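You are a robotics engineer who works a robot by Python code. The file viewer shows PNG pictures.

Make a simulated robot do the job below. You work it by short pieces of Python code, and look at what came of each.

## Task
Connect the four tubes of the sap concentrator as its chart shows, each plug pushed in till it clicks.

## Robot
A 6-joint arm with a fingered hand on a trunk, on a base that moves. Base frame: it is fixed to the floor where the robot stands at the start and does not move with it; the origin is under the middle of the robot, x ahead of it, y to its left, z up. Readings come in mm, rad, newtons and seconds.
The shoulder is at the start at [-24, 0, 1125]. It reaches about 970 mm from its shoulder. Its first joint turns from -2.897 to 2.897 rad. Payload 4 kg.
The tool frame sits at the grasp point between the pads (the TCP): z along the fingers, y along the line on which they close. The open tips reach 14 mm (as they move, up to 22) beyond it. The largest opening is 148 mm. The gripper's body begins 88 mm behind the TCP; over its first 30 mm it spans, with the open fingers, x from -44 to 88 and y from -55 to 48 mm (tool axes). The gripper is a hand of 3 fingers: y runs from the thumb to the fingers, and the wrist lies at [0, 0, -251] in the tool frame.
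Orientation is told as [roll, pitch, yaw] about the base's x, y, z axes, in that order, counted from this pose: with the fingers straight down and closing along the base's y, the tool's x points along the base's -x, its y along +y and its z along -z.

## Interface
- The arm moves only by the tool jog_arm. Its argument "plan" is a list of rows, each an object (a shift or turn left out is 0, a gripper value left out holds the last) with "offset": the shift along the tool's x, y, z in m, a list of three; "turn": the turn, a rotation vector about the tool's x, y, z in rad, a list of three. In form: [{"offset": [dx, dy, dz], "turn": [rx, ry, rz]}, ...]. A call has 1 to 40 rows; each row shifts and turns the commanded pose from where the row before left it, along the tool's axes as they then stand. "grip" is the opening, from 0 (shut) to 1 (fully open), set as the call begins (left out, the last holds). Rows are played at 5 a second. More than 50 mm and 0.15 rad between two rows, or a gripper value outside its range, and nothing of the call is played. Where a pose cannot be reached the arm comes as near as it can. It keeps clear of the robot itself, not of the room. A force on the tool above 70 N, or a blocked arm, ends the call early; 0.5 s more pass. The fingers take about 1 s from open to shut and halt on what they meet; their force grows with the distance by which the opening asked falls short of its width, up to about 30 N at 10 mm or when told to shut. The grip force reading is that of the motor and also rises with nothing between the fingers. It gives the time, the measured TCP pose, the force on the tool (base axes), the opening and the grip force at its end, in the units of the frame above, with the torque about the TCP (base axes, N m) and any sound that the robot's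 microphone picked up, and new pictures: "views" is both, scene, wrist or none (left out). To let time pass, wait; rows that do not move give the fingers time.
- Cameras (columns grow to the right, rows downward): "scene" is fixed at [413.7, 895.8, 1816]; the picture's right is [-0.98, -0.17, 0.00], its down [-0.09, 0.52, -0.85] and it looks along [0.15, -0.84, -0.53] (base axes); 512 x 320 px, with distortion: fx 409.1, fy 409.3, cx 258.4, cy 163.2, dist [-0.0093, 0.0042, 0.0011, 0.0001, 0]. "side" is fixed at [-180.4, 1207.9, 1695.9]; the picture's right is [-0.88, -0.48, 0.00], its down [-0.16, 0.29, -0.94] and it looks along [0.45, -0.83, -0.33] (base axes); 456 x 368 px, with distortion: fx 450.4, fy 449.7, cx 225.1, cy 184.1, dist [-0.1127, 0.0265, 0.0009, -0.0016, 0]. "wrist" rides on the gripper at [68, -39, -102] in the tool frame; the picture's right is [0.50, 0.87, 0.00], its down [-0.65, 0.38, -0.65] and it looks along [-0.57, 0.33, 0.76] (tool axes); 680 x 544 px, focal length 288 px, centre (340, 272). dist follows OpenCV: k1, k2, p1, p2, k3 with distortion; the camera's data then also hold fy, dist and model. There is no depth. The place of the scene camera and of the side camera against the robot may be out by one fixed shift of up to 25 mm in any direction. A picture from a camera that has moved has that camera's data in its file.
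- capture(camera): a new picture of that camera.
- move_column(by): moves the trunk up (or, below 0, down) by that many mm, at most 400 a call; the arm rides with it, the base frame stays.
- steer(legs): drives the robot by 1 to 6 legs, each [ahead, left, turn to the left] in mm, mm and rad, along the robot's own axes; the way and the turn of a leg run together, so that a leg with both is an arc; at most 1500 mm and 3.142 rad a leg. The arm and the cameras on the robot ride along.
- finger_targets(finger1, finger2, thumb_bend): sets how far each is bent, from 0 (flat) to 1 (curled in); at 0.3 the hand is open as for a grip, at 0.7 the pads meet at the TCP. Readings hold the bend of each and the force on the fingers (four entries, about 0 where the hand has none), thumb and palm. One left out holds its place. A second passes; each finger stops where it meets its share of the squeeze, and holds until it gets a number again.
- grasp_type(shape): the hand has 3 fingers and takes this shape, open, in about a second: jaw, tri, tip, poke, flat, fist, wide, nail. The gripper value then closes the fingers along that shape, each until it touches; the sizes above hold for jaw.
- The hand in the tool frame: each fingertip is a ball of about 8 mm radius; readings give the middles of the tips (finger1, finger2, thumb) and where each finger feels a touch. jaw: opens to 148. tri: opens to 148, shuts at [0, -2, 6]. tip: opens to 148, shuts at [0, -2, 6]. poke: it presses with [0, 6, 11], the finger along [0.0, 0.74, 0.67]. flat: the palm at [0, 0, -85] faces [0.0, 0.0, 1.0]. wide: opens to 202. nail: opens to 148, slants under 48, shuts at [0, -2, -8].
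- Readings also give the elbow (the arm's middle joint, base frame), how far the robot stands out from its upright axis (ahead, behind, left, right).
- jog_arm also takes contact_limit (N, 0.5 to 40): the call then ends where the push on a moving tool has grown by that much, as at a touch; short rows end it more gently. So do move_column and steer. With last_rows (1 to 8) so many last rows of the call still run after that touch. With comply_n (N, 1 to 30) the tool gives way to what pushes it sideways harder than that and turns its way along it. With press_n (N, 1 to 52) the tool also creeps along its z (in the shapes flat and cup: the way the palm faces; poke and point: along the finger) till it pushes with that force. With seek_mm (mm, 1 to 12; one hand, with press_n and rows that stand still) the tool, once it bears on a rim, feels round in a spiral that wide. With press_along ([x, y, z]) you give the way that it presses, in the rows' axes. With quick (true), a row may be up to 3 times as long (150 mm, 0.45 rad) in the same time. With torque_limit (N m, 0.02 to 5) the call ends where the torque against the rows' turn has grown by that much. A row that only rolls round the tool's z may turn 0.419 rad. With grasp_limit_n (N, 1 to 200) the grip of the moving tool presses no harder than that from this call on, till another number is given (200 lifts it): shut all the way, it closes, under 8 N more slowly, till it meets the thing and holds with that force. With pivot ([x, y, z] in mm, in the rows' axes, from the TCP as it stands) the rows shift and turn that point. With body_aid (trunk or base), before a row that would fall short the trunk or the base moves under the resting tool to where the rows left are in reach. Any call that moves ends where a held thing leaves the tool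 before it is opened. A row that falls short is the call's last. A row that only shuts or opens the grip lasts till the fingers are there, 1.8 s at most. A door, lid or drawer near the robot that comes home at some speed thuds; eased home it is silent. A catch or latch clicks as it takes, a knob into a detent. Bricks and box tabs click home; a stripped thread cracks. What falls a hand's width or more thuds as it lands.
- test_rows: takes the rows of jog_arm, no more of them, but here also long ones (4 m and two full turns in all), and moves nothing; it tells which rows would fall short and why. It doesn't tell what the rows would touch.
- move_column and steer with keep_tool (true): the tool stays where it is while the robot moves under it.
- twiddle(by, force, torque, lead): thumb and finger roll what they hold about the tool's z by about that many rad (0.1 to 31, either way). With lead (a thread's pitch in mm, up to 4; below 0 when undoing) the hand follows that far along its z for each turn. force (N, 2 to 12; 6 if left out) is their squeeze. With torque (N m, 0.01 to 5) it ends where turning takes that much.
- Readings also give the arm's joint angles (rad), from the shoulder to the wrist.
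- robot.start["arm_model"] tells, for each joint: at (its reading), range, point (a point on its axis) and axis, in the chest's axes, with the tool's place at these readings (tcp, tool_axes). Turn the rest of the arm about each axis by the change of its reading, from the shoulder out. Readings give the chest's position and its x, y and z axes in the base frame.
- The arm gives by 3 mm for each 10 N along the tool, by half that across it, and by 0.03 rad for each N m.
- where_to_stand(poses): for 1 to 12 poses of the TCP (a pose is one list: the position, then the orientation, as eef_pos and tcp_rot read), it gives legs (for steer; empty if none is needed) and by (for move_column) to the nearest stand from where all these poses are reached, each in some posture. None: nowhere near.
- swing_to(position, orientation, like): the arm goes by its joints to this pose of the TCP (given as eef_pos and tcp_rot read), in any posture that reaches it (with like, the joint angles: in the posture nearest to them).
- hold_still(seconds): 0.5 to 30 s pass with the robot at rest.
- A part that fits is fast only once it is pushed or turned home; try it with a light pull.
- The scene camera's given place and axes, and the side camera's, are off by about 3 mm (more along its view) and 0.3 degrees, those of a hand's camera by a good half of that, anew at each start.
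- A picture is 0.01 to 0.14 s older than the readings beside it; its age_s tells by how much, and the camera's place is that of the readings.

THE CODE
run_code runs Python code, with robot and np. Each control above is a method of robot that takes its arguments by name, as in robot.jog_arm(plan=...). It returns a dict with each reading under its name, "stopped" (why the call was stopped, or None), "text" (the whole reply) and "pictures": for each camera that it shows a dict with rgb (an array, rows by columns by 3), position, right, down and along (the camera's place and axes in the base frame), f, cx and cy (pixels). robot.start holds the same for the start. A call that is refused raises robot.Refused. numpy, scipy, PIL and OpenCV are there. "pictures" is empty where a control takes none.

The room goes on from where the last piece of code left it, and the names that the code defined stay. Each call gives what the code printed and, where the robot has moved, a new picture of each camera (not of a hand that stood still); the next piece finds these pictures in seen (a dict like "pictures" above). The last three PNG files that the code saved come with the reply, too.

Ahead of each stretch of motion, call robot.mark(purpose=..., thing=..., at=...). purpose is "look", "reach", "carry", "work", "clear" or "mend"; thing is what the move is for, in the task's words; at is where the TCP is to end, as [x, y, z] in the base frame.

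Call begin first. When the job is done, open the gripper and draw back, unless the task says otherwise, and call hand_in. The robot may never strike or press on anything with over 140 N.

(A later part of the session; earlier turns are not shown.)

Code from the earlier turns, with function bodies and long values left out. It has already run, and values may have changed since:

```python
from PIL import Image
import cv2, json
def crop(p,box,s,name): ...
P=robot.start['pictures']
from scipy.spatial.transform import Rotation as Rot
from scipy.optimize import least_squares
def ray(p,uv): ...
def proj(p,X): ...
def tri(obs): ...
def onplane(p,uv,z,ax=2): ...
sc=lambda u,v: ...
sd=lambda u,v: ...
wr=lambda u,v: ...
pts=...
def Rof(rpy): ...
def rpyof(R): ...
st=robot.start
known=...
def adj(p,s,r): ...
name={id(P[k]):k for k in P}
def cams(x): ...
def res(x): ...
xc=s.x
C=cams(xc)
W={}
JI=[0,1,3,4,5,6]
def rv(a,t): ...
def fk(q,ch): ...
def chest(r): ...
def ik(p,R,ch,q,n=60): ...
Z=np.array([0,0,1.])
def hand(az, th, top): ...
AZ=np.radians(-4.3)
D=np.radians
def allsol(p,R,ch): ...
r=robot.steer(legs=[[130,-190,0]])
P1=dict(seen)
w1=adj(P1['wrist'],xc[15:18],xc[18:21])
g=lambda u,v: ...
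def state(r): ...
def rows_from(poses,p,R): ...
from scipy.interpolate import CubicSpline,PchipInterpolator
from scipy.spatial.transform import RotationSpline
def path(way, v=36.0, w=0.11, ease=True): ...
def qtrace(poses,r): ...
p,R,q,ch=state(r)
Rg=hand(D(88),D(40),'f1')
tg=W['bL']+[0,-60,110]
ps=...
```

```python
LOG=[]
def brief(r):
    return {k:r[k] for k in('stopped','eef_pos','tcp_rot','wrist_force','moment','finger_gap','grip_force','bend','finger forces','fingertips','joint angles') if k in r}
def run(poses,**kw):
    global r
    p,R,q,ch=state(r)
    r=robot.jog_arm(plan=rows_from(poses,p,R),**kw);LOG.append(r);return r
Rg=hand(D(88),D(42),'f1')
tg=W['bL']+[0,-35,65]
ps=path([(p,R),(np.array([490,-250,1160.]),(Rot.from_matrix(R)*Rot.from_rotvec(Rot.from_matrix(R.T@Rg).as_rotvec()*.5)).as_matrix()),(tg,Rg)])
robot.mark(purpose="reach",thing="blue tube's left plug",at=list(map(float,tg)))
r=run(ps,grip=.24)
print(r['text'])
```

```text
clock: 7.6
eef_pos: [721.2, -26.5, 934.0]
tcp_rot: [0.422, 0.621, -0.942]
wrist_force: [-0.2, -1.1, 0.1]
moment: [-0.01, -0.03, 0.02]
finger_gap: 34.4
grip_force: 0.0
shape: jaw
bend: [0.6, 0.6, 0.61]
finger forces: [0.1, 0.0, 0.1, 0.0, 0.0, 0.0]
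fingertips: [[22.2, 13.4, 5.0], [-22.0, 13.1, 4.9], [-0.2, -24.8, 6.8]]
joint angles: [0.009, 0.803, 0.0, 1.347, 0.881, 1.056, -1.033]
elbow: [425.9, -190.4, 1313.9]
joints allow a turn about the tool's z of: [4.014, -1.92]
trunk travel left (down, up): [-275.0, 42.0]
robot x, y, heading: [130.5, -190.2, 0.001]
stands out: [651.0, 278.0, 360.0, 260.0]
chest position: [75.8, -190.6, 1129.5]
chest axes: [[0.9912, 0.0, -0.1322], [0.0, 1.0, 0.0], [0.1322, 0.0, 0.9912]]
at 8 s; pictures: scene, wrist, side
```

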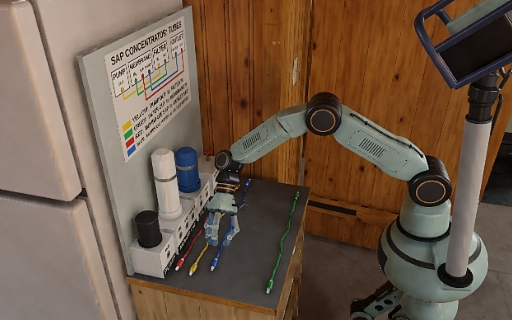

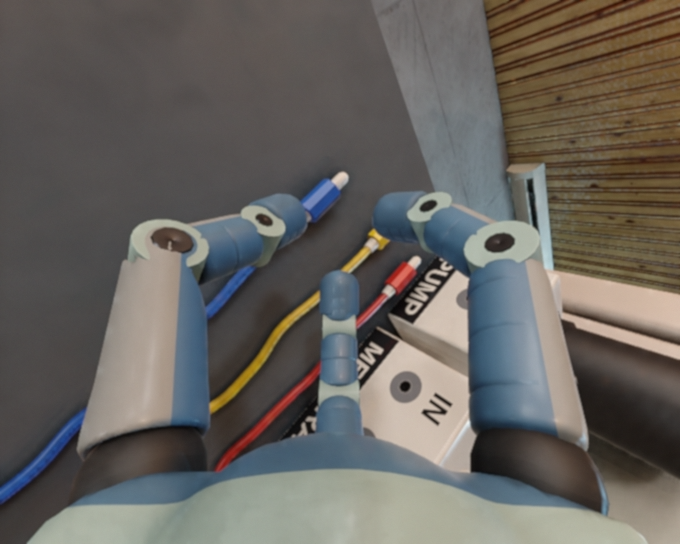

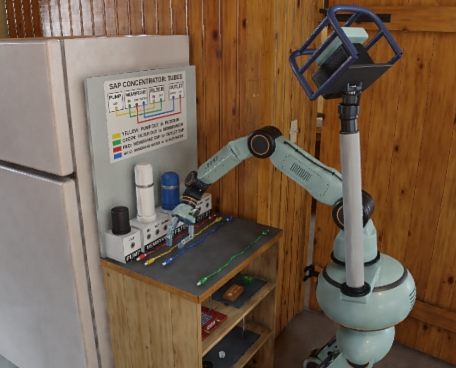

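```python
P2=dict(seen)
crop(P2['wrist'],(230,140,490,340),4.5,'a.png')
crop(P2['scene'],(180,140,270,280),8,'b.png')
crop(P2['side'],(140,170,230,280),9,'c.png')
p,R,q,ch=state(r)
def tool_cam(pic,r):
    p,R,_,_=state(r);q=dict(pic);q['position']=R.T@(pic['position']-p)
    for k in('right','down','along'):q[k]=R.T@pic[k]
    return q
tc=tool_cam(P2['wrist'],r);print({k:v for k,v in tc.items() if k!='rgb'})
print('tips px',proj(tc,r['fingertips']))
# joints of the thumb lie in the plane x=+9 (its side face); of finger1 likewise
for nm,uv in(('PIP',(171,240)),('DIP',(263,218)),('root',(140,445))):print(nm,onplane(tc,uv,9,0))
tc0=tool_cam(P['wrist'],st)
for nm,uv in(('PIP',(106,233)),('DIP',(125,160)),('root',(130,445))):print('open',nm,onplane(tc0,uv,9,0))
print(proj(tc0,st['fingertips']))
```

```text
{'position': array([  69.24,  -38.2 , -102.08]), 'right': array([ 0.5 ,  0.87, -0.  ]), 'down': array([-0.66,  0.38, -0.65]), 'along': array([-0.56,  0.33,  0.76]), 'f': 287.8, 'cx': 340.0, 'cy': 272.0, 'age_s': 0.088}
tips px [[388.46 227.05]
 [337.22 290.26]
 [286.79 225.34]]
PIP [  9.   -55.25 -38.41]
DIP [  9.   -35.57  -9.94]
root [  9.   -40.29 -85.22]
open PIP [  9.   -68.02 -47.63]
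open DIP [  9.   -79.53 -17.31]
open root [  9.   -43.19 -87.36]
[[533.78 155.32]
 [341.28 348.74]
 [152.21 154.51]]
at 8 s; pictures: a.png, b.png, c.png
```

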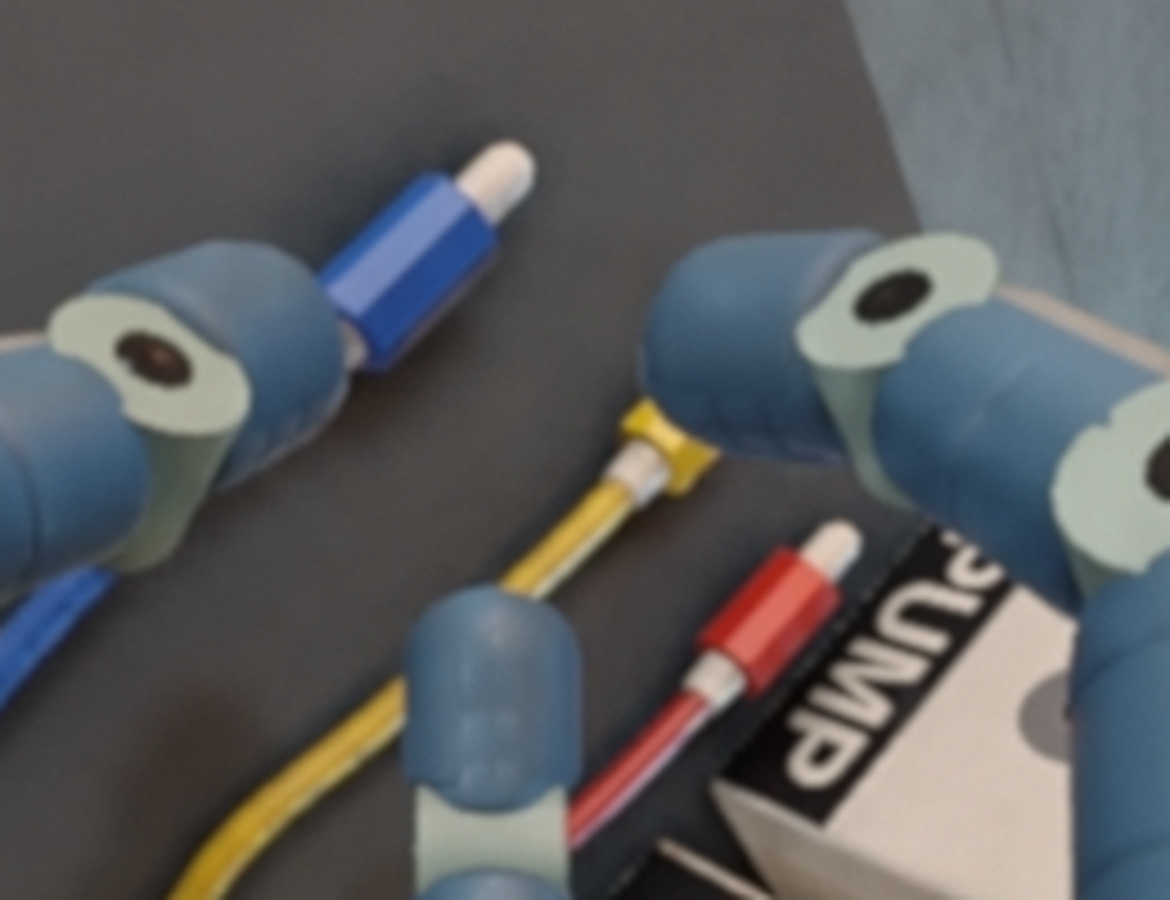

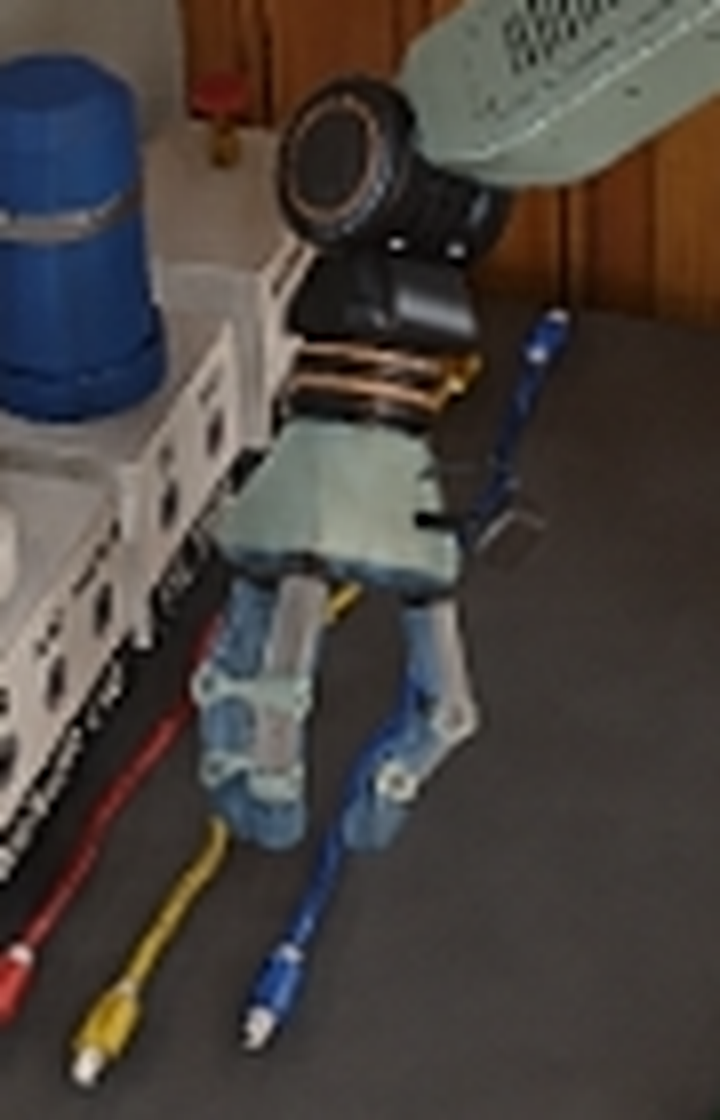

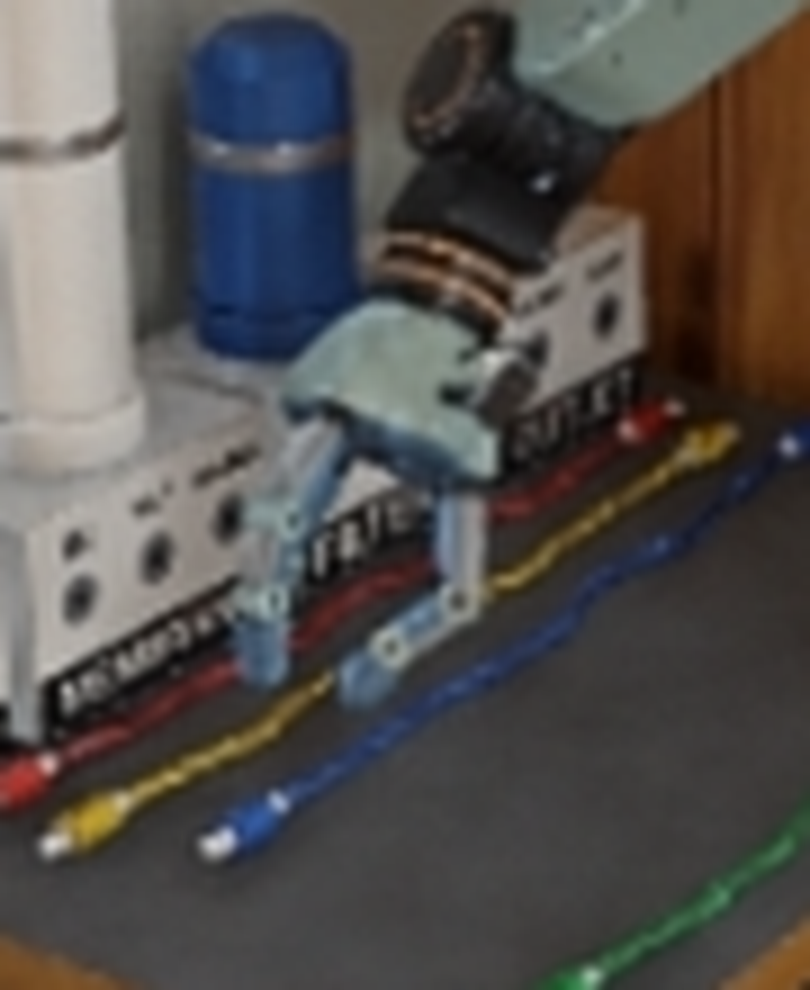

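```python
crop(P2['wrist'],(295,160,365,230),14,'a.png')
crop(P2['wrist'],(350,240,490,440),5,'b.png')
h=lambda u,v:(230+u/4.5-.5,140+v/4.5-.5)
w2=P2['wrist']
for nm,uv in(('tipend',(520,150)),('tipball',(508,168)),('front',(468,207)),('rear',(350,325)),('edgeA',(370,220)),('edgeB',(440,320)),('rtipball',(840,542)),('rfront',(808,578)),('rrear',(728,668)),('rcollar',(703,700))):
    print(nm,onplane(w2,h(*uv),867.5))
print('min',tri([(w2,(404.7,386)),(w1,g(735,836)),(C['wrist'],pts['min'][2][1]),(C['scene'],pts['min'][0][1]),(C['side'],pts['min'][1][1])]))
print('bL',tri([(w2,h(409,266)),(w1,g(848,747)),(C['wrist'],pts['bL'][2][1]),(C['scene'],pts['bL'][0][1]),(C['side'],pts['bL'][1][1])]))
print('rL',tri([(w2,h(768,622)),(w1,g(798,810)),(C['wrist'],pts['rL'][2][1]),(C['scene'],pts['rL'][0][1]),(C['side'],pts['rL'][1][1])]))
```

```text
tipend [725.06  40.29 867.5 ]
tipball [725.67  36.82 867.5 ]
front [725.34  27.37 867.5 ]
rear [724.71   0.57 867.5 ]
edgeA [715.8   12.95 867.5 ]
edgeB [734.72  12.69 867.5 ]
rtipball [834.64  56.34 867.5 ]
rfront [833.65  45.39 867.5 ]
rrear [831.28  19.18 867.5 ]
rcollar [831.23  10.83 867.5 ]
min (array([846.49, -46.81, 919.32]), array([5.04, 2.87, 2.15, 0.45, 1.  ]))
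bL (array([721.25,   7.87, 869.95]), array([4.71, 1.93, 1.93, 1.17, 1.58]))
rL (array([827.12,  27.25, 869.16]), array([3.71, 1.96, 1.16, 0.79, 1.27]))
at 8 s; pictures: a.png, b.png
```

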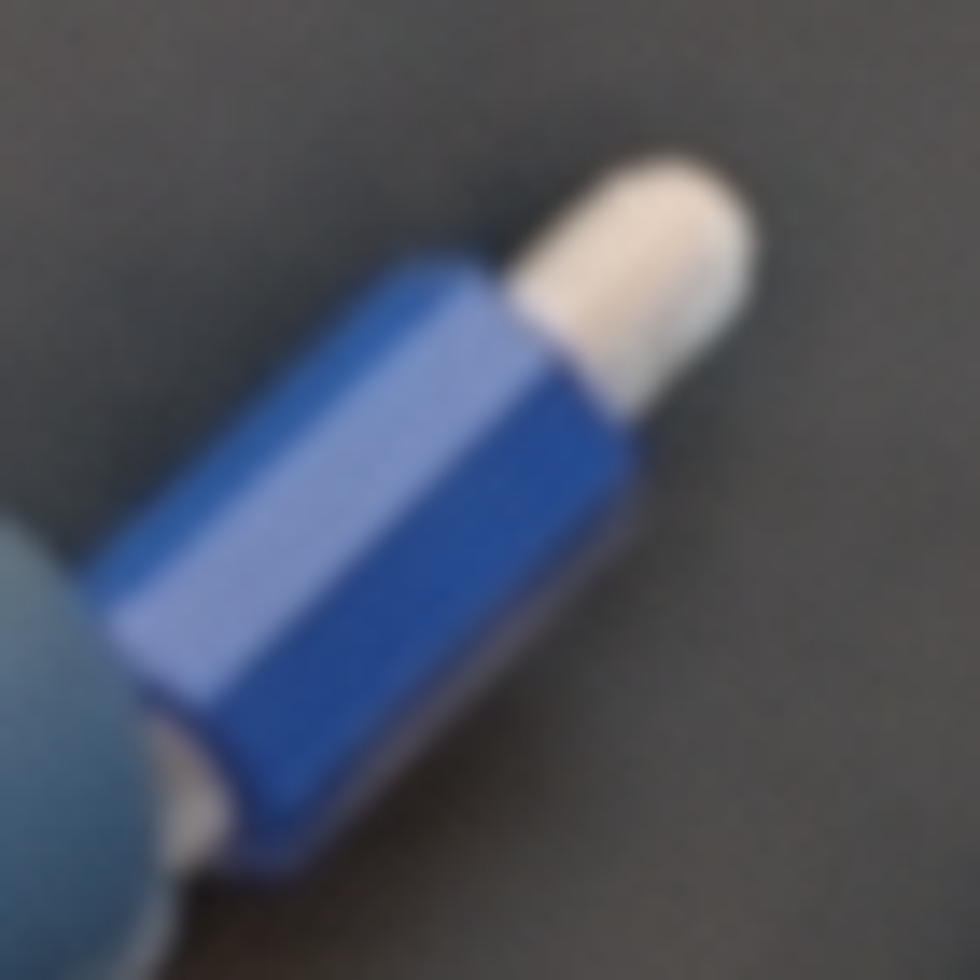

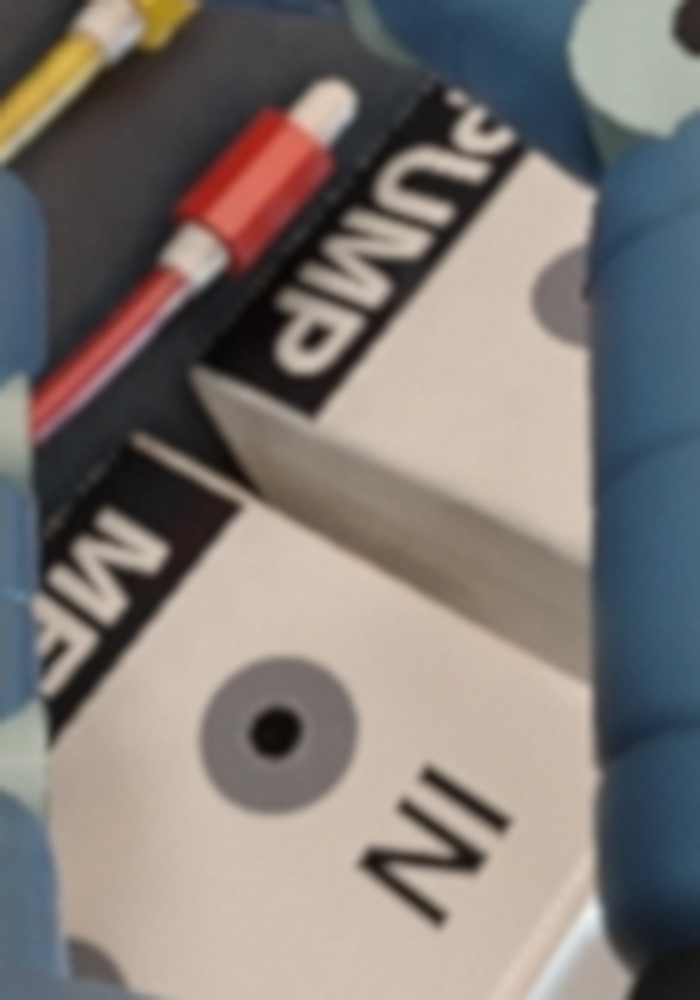

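```python
c=robot.capture(camera='wrist');print(c['text'])
w2b=c['pictures']['wrist']
print({k:v for k,v in w2b.items() if k!='rgb'});print({k:v for k,v in w2.items() if k!='rgb'})
a=cv2.cvtColor(w2['rgb'],cv2.COLOR_RGB2GRAY).astype(np.float32);b=cv2.cvtColor(w2b['rgb'],cv2.COLOR_RGB2GRAY).astype(np.float32)
print(cv2.phaseCorrelate(a[330:440,365:465],b[330:440,365:465]))
print(fk(state(r)[2],state(r)[3])[0],r['eef_pos'],tg, rpyof(Rg))
```

```text
taken
{'position': array([ 652.6,  -62.5, 1037.3]), 'right': array([0.52, 0.63, 0.58]), 'down': array([ 0.63, -0.74,  0.23]), 'along': array([ 0.57,  0.25, -0.78]), 'f': 287.8, 'cx': 340.0, 'cy': 272.0, 'age_s': 0.088}
{'position': array([ 652.6,  -62.5, 1037.3]), 'right': array([0.52, 0.63, 0.58]), 'down': array([ 0.63, -0.74,  0.23]), 'along': array([ 0.57,  0.25, -0.78]), 'f': 287.8, 'cx': 340.0, 'cy': 272.0, 'age_s': 0.088}
((0.019384065001432305, 0.006943079819514253), 0.9988301567236583)
[720.26 -28.08 934.22] [721.2, -26.5, 934.0] [721.55 -28.97 933.73] [ 0.42  0.62 -0.95]
at 8 s; pictures: none, as the robot has not moved
```

```python
# views: name -> (picture, kind)
V={'scene':(P['scene'],'scene'),'side':(P['side'],'side'),'w0':(P['wrist'],'wrist'),'w1':(P1['wrist'],'wrist'),'w2':(P2['wrist'],'wrist')}
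OBS={}
for k in pts:
    if k in('whitetop','bluetop','boardTL','boardTR','blacktop','valve','cornBL','cornFL','cornFR'):continue
    OBS[k]=[({'wrist':'w0'}.get(name[id(p)],name[id(p)]),uv) for p,uv in pts[k]]
for k,uv in dict(pump=(802,865),min=(736,835),msap=(697,818),mwat=(656,801),fin=(590,771),fout=(538,748),owat=(438,704),osap=(374,676),gR=(598,373),bR=(414,542),yR=(433,592),rR=(406,619),bL=(850,746),yL=(834,787),rL=(797,809)).items():
    OBS[k].append(('w1',g(*uv)))
OBS['min'].append(('w2',(350+277/5-.5,240+735/5-.5)));OBS['bL'].append(('w2',h(409,266)));OBS['rL'].append(('w2',h(768,622)))
def camadj(p,dt,dr):
    B=np.stack([p['right'],p['down'],p['along']],1);return adj(p,B@dt,B@dr)
def cams2(x):
    o={'scene':adj(V['scene'][0],x[:3]+x[3:6],x[6:9]*1e-3),'side':adj(V['side'][0],x[:3]+x[9:12],x[12:15]*1e-3)}
    for i,k in enumerate(list(V)[2:]):
        o[k]=camadj(V[k][0],x[15:18]+x[21+6*i:24+6*i],(x[18:21]+x[24+6*i:27+6*i])*1e-3)
    return o
def res2(x):
    Cc=cams2(x);rr=[]
    for X,c,uv in known:rr+=list((proj(Cc[c],X)[0]-uv)/.6)
    for k,ob in OBS.items():
        o=[(Cc[c],uv) for c,uv in ob];X=triw(o)
        for p,uv in o:rr+=list((proj(p,X)[0]-uv)/.5)
    n=(len(x)-21)//6
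    return np.r_[rr,x/np.array([15]*3+[3]*3+[5]*3+[3]*3+[5]*3+[1.7]*3+[3]*3+([.7]*3+[1.5]*3)*n)]
def triw(obs):
    X,_=tri(obs)
    A=np.zeros((3,3));b=np.zeros(3)
    for p,uv in obs:
        o,d=ray(p,uv);M=(np.eye(3)-np.outer(d,d))*(p['f']/np.linalg.norm(X-o))**2;A+=M;b+=M@o
    return np.linalg.solve(A,b)
def bundle():
    global xb,CC
    s=least_squares(res2,np.zeros(21+6*(len(V)-2)));xb=s.x;CC=cams2(xb)
    print('shift',xb[:3],'mount',xb[15:21],'views',xb[21:].reshape(-1,6),'cost',s.cost,len(s.fun))
    for k,ob in OBS.items():
        o=[(CC[c],uv) for c,uv in ob];W[k]=triw(o);print(k,W[k],np.array([np.linalg.norm(proj(p,W[k])[0]-uv) for p,uv in o]))
bundle()
```

```text
shift [ 7.5   1.85 -6.06] mount [-1.16  1.08  0.26 -3.07  2.21  0.56] views [[ 0.28  0.01  0.18  0.28  1.04 -0.43]
 [-0.08  0.13 -0.14 -1.   -0.12  0.38]
 [-0.4   0.05  0.   -0.04 -0.37  0.19]] cost 14.406233593560952 181
pump [857.72  45.32 919.86] [0.29 0.44 0.2 ]
min [850.64 -44.42 919.63] [0.27 0.19 0.39 0.46 0.16]
msap [846.8  -95.32 918.69] [0.3  0.16 0.36 0.17]
mwat [ 843.03 -145.08  918.86] [0.3  0.14 0.26 0.14]
fin [ 836.24 -222.18  919.1 ] [0.32 0.36 0.04 0.04]
fout [ 831.9  -278.87  919.13] [0.4  0.2  0.27 0.12]
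owat [ 823.38 -380.27  919.58] [0.22 0.09 0.33 0.15]
osap [ 819.39 -440.37  918.54] [0.11 0.12 0.24 0.18]
gL [539.86  67.32 870.07] [0.28 0.32 0.14]
gR [ 506.95 -396.06  867.66] [0.43 0.59 0.32 0.3 ]
bL [724.43  10.48 869.87] [0.34 0.3  0.26 0.52 0.03]
bR [ 711.8  -456.32  865.23] [0.18 0.21 0.27 0.14]
yL [784.01  40.65 868.56] [0.3  0.14 0.24 0.25]
yR [ 752.03 -422.91  866.58] [0.08 0.05 0.23 0.15]
rL [831.88  29.49 868.33] [0.13 0.28 0.35 0.34 0.06]
rR [ 791.86 -433.    867.01] [0.18 0.08 0.27 0.12]
at 8 s; pictures: none, as the robot has not moved
```

```python
TOP={'f1':np.array([.866,.5,0]),'t':np.array([0,-1.,0]),'f2':np.array([-.866,.5,0])}
def pc(top='f1',rho=18.): return -TOP[top]*rho/2+[0,0,5.8]
def wc(pic): return camadj(pic,xb[15:18],xb[18:21]*1e-3)
def fw(az): return np.array([np.cos(az),np.sin(az),0])
az=D(88.5);ctr=onplane(CC['w2'],h(409,266),868.5);print(ctr)
Rg=hand(az,D(55),'f1')
pin=ctr-fw(az)*7
tg=pin+[0,0,20]-fw(az)*4-Rg@pc()
p,R,q,ch=state(r)
ps=path([(p,R),(tg,Rg)],v=14,w=.06);print(len(ps),qtrace(ps,r)[-1])
robot.mark(purpose="reach",thing="blue tube's left plug",at=list(map(float,pin-Rg@pc())))
r=run(ps,grip=.2);print(brief(r),tg,rpyof(Rg))
```

```text
[725.05  11.1  868.5 ]
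6 [ 0.02  0.95  1.3   1.13  1.14 -1.24  0.  ]
{'stopped': None, 'eef_pos': [723.7, -1.1, 900.4], 'tcp_rot': [0.619, 0.787, -0.809], 'wrist_force': [0.2, 0.8, 0.0], 'moment': [-0.02, 0.0, -0.01], 'finger_gap': 29.4, 'grip_force': 0.0, 'bend': [0.62, 0.62, 0.62], 'finger forces': [0.0, 0.0, 0.0, 0.1, 0.0, 0.1], 'fingertips': [[19.8, 11.1, 5.9], [-20.4, 11.3, 6.1], [-0.4, -22.4, 6.2]], 'joint angles': [0.026, 0.948, 0.0, 1.302, 1.124, 1.141, -1.237]} [724.77   0.51 899.2 ] [ 0.62  0.79 -0.81]
at 9 s; pictures: scene, wrist, side
```

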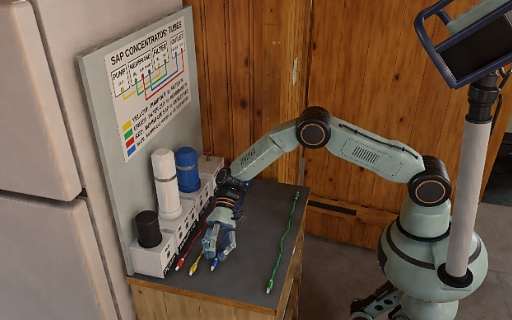

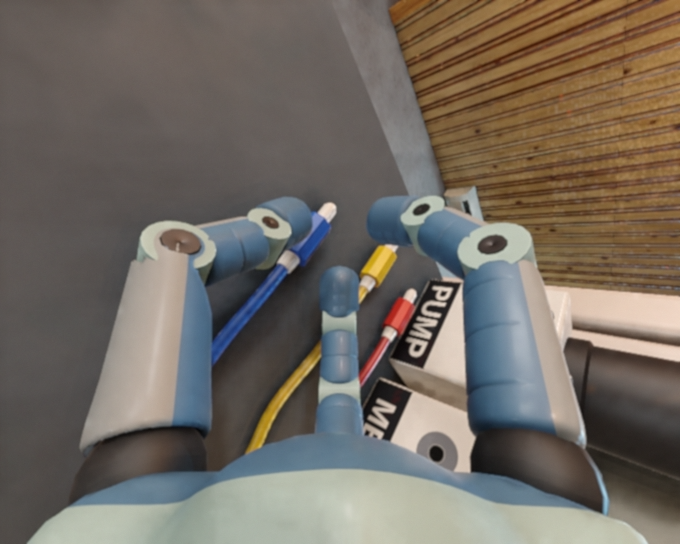

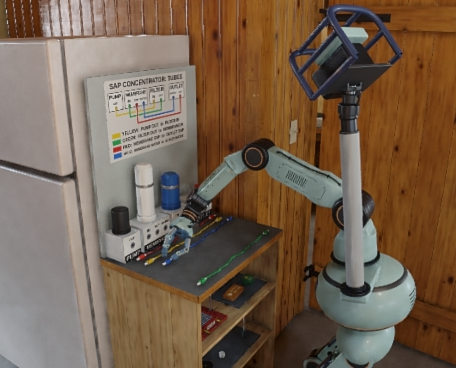

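```python
P3=dict(seen);r3=r
from PIL import ImageDraw
def show(pic,box,s,fn,lines=(),dots=(),grid=True):
    im=Image.fromarray(pic['rgb']).crop(box);im=im.resize((int(im.width*s),int(im.height*s)),Image.BICUBIC);d=ImageDraw.Draw(im)
    T=lambda X:[tuple(u) for u in (proj(pic,X)+.5-box[:2])*s]
    for L in lines:d.line(T(L),fill=(0,255,255),width=1)
    for X in dots:
        (u,v),=T(X);d.ellipse([u-3,v-3,u+3,v+3],outline=(255,0,255))
    im.save(fn)
def ring(c,n,rad):
    a=np.cross(n,Z if abs(n[2])<.9 else [1,0,0]);a/=np.linalg.norm(a);b=np.cross(n,a);t=np.linspace(0,2*np.pi,33)[:,None]
    return c+rad*(np.cos(t)*a+np.sin(t)*b)
BL,BR,TL,TR=26.,8.,15.,4.2
def plug_lines(c,f):
    return [ring(c+f*BL/2,f,BR),ring(c-f*BL/2,f,BR),ring(c+f*(BL/2+TL-TR),f,TR),ring(c-f*(BL/2+8),f,5),np.array([c-f*40,c+f*(BL/2+TL)])]
w3=wc(P3['wrist'])
show(w3,(260,185,430,355),6,'a.png',plug_lines(ctr,fw(az))+plug_lines(W['rL'],fw(D(85)))+plug_lines(W['yL'],fw(D(85))))
show(w3,(380,390,480,490),6,'b.png',[ring(W['min'],fw(AZ),10)],[W['min']])
print(fk(*state(r)[2:])[0])
```

```text
[724.74  -1.84 899.51]
at 9 s; pictures: a.png, b.png
```

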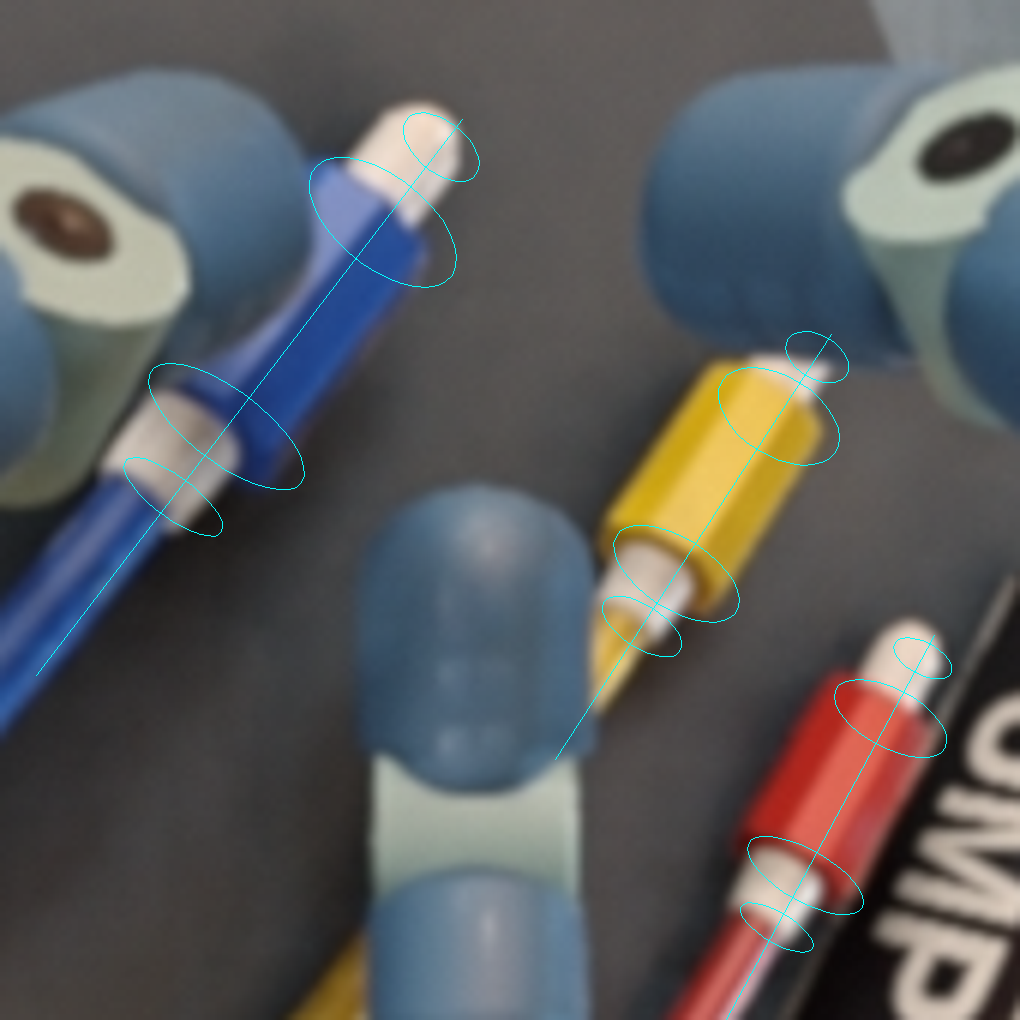

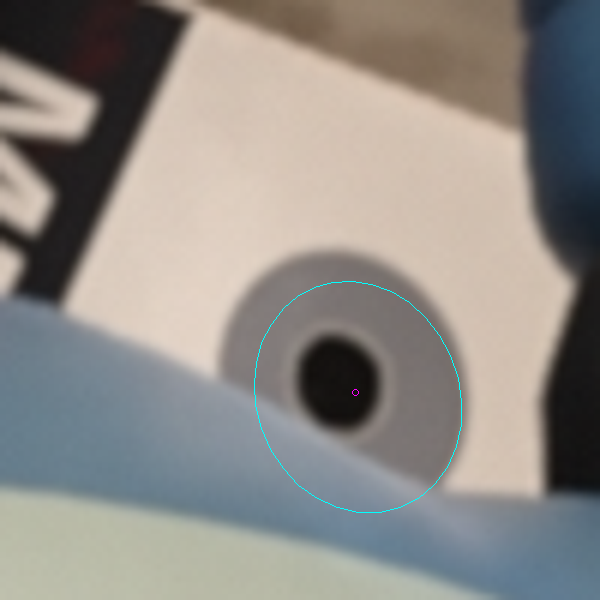

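```python
for pic,rr in((P['wrist'],st),(P2['wrist'],LOG[0]),(P3['wrist'],LOG[1])):
    t=tool_cam(pic,rr);print(t['position'],t['along']*100,np.array(rr['eef_pos'])-fk(*state(rr)[2:])[0], Rot.from_matrix(state(rr)[1]@fk(*state(rr)[2:])[1].T).as_rotvec()*1000)
V['w3']=(P3['wrist'],'wrist')
k3=lambda u,v:(260+u/6-.5,185+v/6-.5)
OBS['min'].append(('w3',(380+339/6-.5,390+382/6-.5)))
OBS['rL'].append(('w3',k3(834,795)));OBS['yL'].append(('w3',k3(712,485)))
OBS['btip']=[('w2',(295+665/14-.5,160+245/14-.5)),('w3',k3(418,145))]
OBS['rtip']=[('w2',(350+335/5-.5,240+102/5-.5)),('w3',k3(910,652))]
OBS['bL'].append(('w3',k3(290,312)))
bundle()
```

```text
[  67.3   -39.8  -103.36] [-56.61  32.73  75.67] [ 1.14  0.58 -1.75] [-0.26 -0.21 -1.06]
[  69.24  -38.2  -102.08] [-56.44  32.78  75.76] [ 0.94  1.58 -0.22] [-0.23 -1.88 -0.97]
[  68.34  -38.98 -100.12] [-56.59  32.8   75.65] [-1.04  0.74  0.89] [0.58 0.6  1.03]
shift [ 7.19  2.63 -5.95] mount [-0.7   1.05  0.45 -2.5   2.09  0.31] views [[ 0.3   0.    0.19  0.3   1.11 -0.43]
 [-0.08  0.14 -0.15 -1.03 -0.13  0.36]
 [-0.96 -0.33 -0.05  0.17 -1.05  0.25]
 [ 0.63  0.38  0.09 -0.06  0.59 -0.09]] cost 17.153926130298892 203
pump [857.57  45.76 919.03] [0.29 0.44 0.2 ]
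min [850.56 -43.93 918.95] [0.28 0.18 0.4  0.51 0.17 0.17]
msap [846.67 -94.92 917.92] [0.29 0.16 0.36 0.18]
mwat [ 842.92 -144.7   918.1 ] [0.3  0.14 0.26 0.14]
fin [ 836.16 -221.82  918.37] [0.32 0.36 0.04 0.04]
fout [ 831.83 -278.54  918.41] [0.4  0.2  0.27 0.12]
owat [ 823.36 -379.98  918.89] [0.22 0.08 0.32 0.14]
osap [ 819.39 -440.11  917.86] [0.11 0.12 0.24 0.18]
gL [539.48  67.63 869.46] [0.28 0.32 0.13]
gR [ 506.69 -395.86  867.19] [0.43 0.59 0.32 0.3 ]
bL [724.08  10.96 869.04] [0.38 0.27 0.3  0.47 0.19 0.15]
bR [ 711.7  -456.11  864.6 ] [0.17 0.21 0.27 0.14]
yL [783.55  41.15 867.62] [0.39 0.09 0.24 0.22 0.07]
yR [ 751.94 -422.68  865.91] [0.07 0.04 0.22 0.15]
rL [831.92  29.62 867.5 ] [0.13 0.29 0.45 0.23 0.46 0.47]
rR [ 791.81 -432.76  866.32] [0.19 0.09 0.28 0.12]
btip [725.11  34.07 868.02] [0.2  0.18]
rtip [836.75  55.75 865.43] [0.08 0.06]
at 9 s; pictures: none, as the robot has not moved
```

```python
CAMP=np.array([68.2,-39,-101.9])
CAMB=None
t0=[tool_cam(pic,rr) for pic,rr in((P['wrist'],st),(P2['wrist'],LOG[0]),(P3['wrist'],LOG[1]))]
Bm=np.mean([np.stack([t['right'],t['down'],t['along']],1) for t in t0],0);u_,_,v_=np.linalg.svd(Bm);CAMB=u_@v_
def meas(r):
    p,R,q,ch=state(r);pf,Rf=fk(q,ch)[:2]
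    return (p+pf)/2,Rot.from_matrix(np.array([R,Rf])).mean().as_matrix()
EST=[np.array([724.6,-1.7,899.6]),meas(r)[1]]
def run(poses,**kw):
    global r
    p,R=EST
    r=robot.jog_arm(plan=rows_from(poses,p,R),**kw);LOG.append(r)
    pm,Rm=meas(r);pn,Rn=poses[-1]
    if r['stopped'] or 'press_n' in kw or 'comply_n' in kw or np.linalg.norm(pm-pn)>5: EST[:]=[pm,Rm]
    elif np.linalg.norm(r['wrist_force'])>3: EST[:]=[pn.copy(),Rn]
    else: EST[:]=[pn+.3*(pm-pn),Rot.from_matrix(np.array([Rn,Rm])).mean([.7,.3]).as_matrix()]
    return r
def note(r):
    skip=('clock','eef_pos','tcp_rot','wrist_force','moment','finger_gap','grip_force','shape','bend','finger forces','fingertips','joint angles','elbow','joints allow','trunk travel','robot x','stands out','chest ')
    return [l for l in r['text'].split('\n') if not l.startswith(skip)]
def rep():
    print(brief(r));print(note(r));print('EST',EST[0],'meas',meas(r)[0])
def line(a,b,R,step):
    n=max(1,int(np.ceil(np.linalg.norm(b-a)/step)));return [(a+(b-a)*(i+1)/n,R) for i in range(n)]
pin=np.array([724.3,3.4,867.5]);g0=pin-Rg@pc()
ps=line(EST[0],g0+[0,0,7],Rg,5)+line(g0+[0,0,7],g0+[0,0,-1],Rg,.9)
r=run(ps,contact_limit=4);rep();print('pinch',EST[0]+EST[1]@pc())
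```

```text
{'stopped': "stopped in row 12: the force on the tool changed by as much as was asked; the commanded pose now lies on the row's line, as far along as the tool got", 'eef_pos': [723.0, 5.1, 881.8], 'tcp_rot': [0.619, 0.788, -0.81], 'wrist_force': [1.0, -0.5, 0.8], 'moment': [0.02, 0.02, -0.03], 'finger_gap': 31.3, 'grip_force': 0.1, 'bend': [0.62, 0.62, 0.61], 'finger forces': [0.1, 0.1, 0.0, 0.0, 1.0, 0.0], 'fingertips': [[19.8, 11.1, 5.9], [-20.4, 11.3, 6.1], [-0.3, -22.5, 4.7]], 'joint angles': [0.017, 0.983, 0.0, 1.292, 1.138, 1.126, -1.257]}
['touch: [-, -, [-5.0, -24.0, 14.5]]', "stopped in row 12: the force on the tool changed by as much as was asked; the commanded pose now lies on the row's line, as far along as the tool got"]
EST [723.22   4.45 881.29] meas [723.22   4.45 881.29]
pinch [723.2    4.03 870.59]
at 12 s; pictures: scene, wrist, side
```

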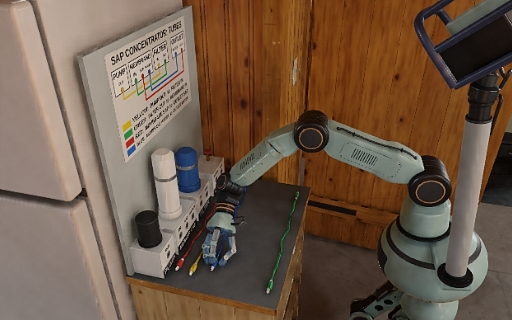

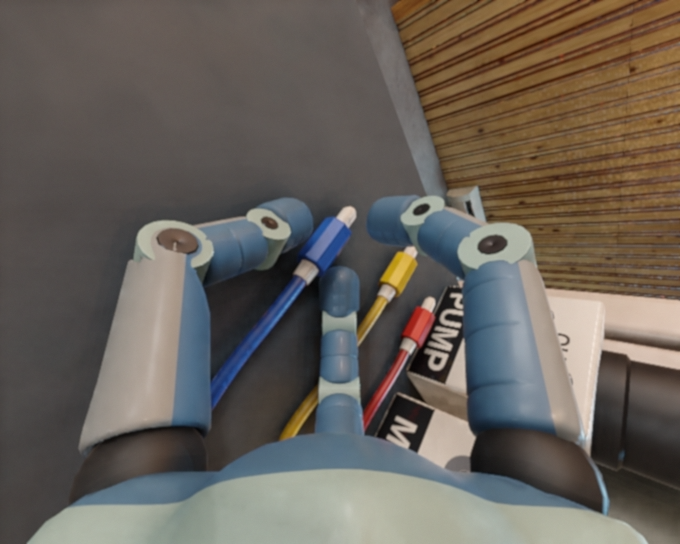

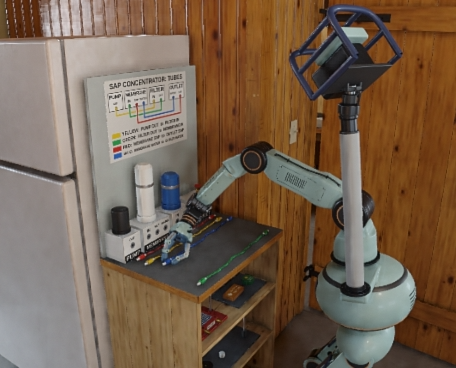

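```python
def wcam(pic,pose=None):
    p,R=pose or EST
    q=dict(pic);q['position']=p+R@CAMP;B=R@CAMB;q['right'],q['down'],q['along']=B.T
    return camadj(q,xb[15:18],xb[18:21]*1e-3)
w4=wcam(seen['wrist']);P4=dict(seen)
tipsW=np.array(r['fingertips'])@EST[1].T+EST[0];print(tipsW)
show(w4,(260,185,430,355),6,'a.png',plug_lines(np.array([724.3,10.4,867.5]),fw(az)),list(tipsW))
```

```text
[[723.42  22.33 896.48]
 [743.14   2.01 867.94]
 [703.81   2.2  869.18]]
at 12 s; pictures: a.png
```

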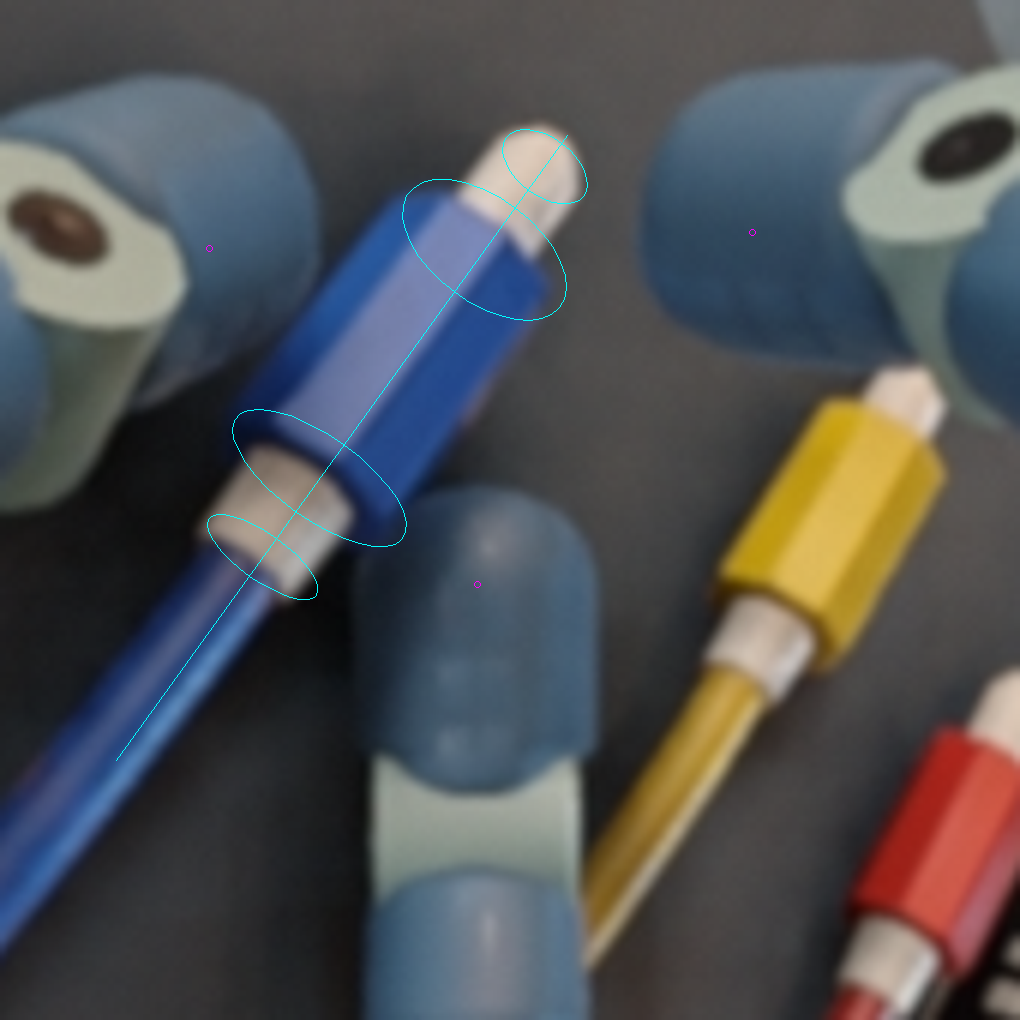

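```python
a0=EST[0].copy()
r=run([(a0+[0.3,0,-1.8],Rg)]*4,grip=.03);rep()
w5=wcam(r['pictures']['wrist']) if r['pictures'] else None
```

```text
{'stopped': None, 'eef_pos': [725.4, 3.2, 882.0], 'tcp_rot': [0.623, 0.787, -0.808], 'wrist_force': [2.7, -0.5, 3.9], 'moment': [0.08, -0.04, 0.04], 'finger_gap': 15.6, 'grip_force': 0.1, 'bend': [0.73, 0.71, 0.66], 'finger forces': [0.0, 6.4, 0.1, 0.1, 0.0, 0.0], 'fingertips': [[4.2, 1.2, 1.5], [-3.9, 10.2, 3.1], [-0.3, -13.1, 4.5]], 'joint angles': [0.017, 0.986, 0.0, 1.286, 1.14, 1.127, -1.257]}
['mean force: [0.07, -0.08, 2.73]', 'touch: [-, [-3.4, 6.0, 8.8], -]']
EST [723.52   4.45 879.49] meas [725.18   3.54 881.57]
at 13 s; pictures: scene, wrist, side
```

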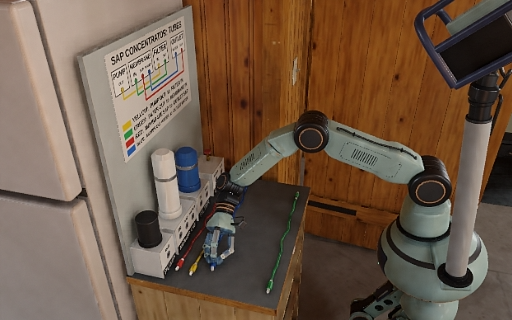

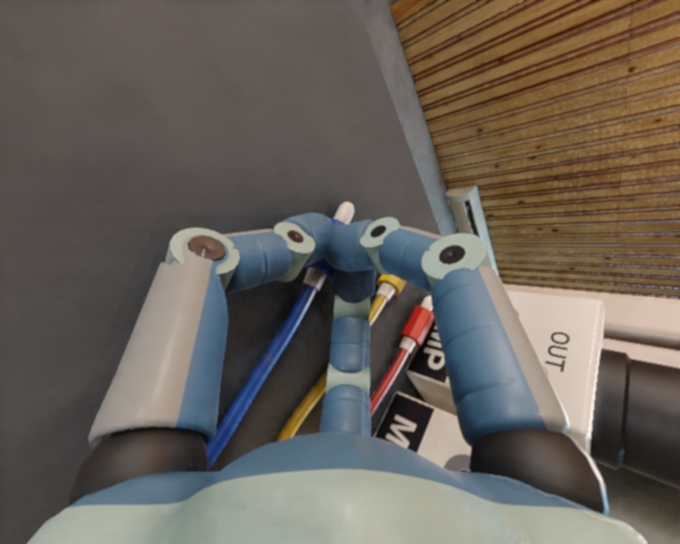

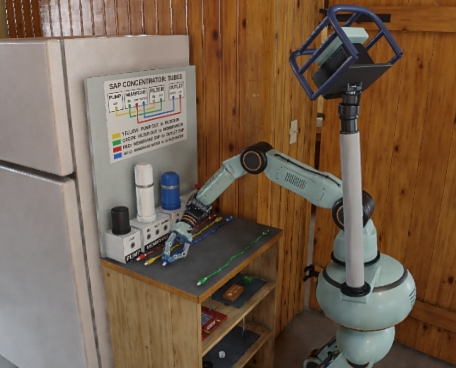

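```python
pm=meas(r);w5=wcam(seen['wrist'],pm);P5=dict(seen)
tipsW=np.array(r['fingertips'])@pm[1].T+pm[0];print(tipsW, pm[1]@[-3.4,6,8.8]+pm[0])
show(w5,(260,185,430,355),6,'a.png',plug_lines(np.array([724.3,10.4,867.5]),fw(az)),list(tipsW))
crop(P5['scene'],(190,215,250,285),14,'b.png')
crop(P5['side'],(150,215,210,275),15,'c.png')
```

```text
[[724.21   7.23 884.18]
 [736.06   6.77 881.23]
 [714.     3.63 873.39]] [732.28  10.59 876.59]
at 13 s; pictures: a.png, b.png, c.png
```

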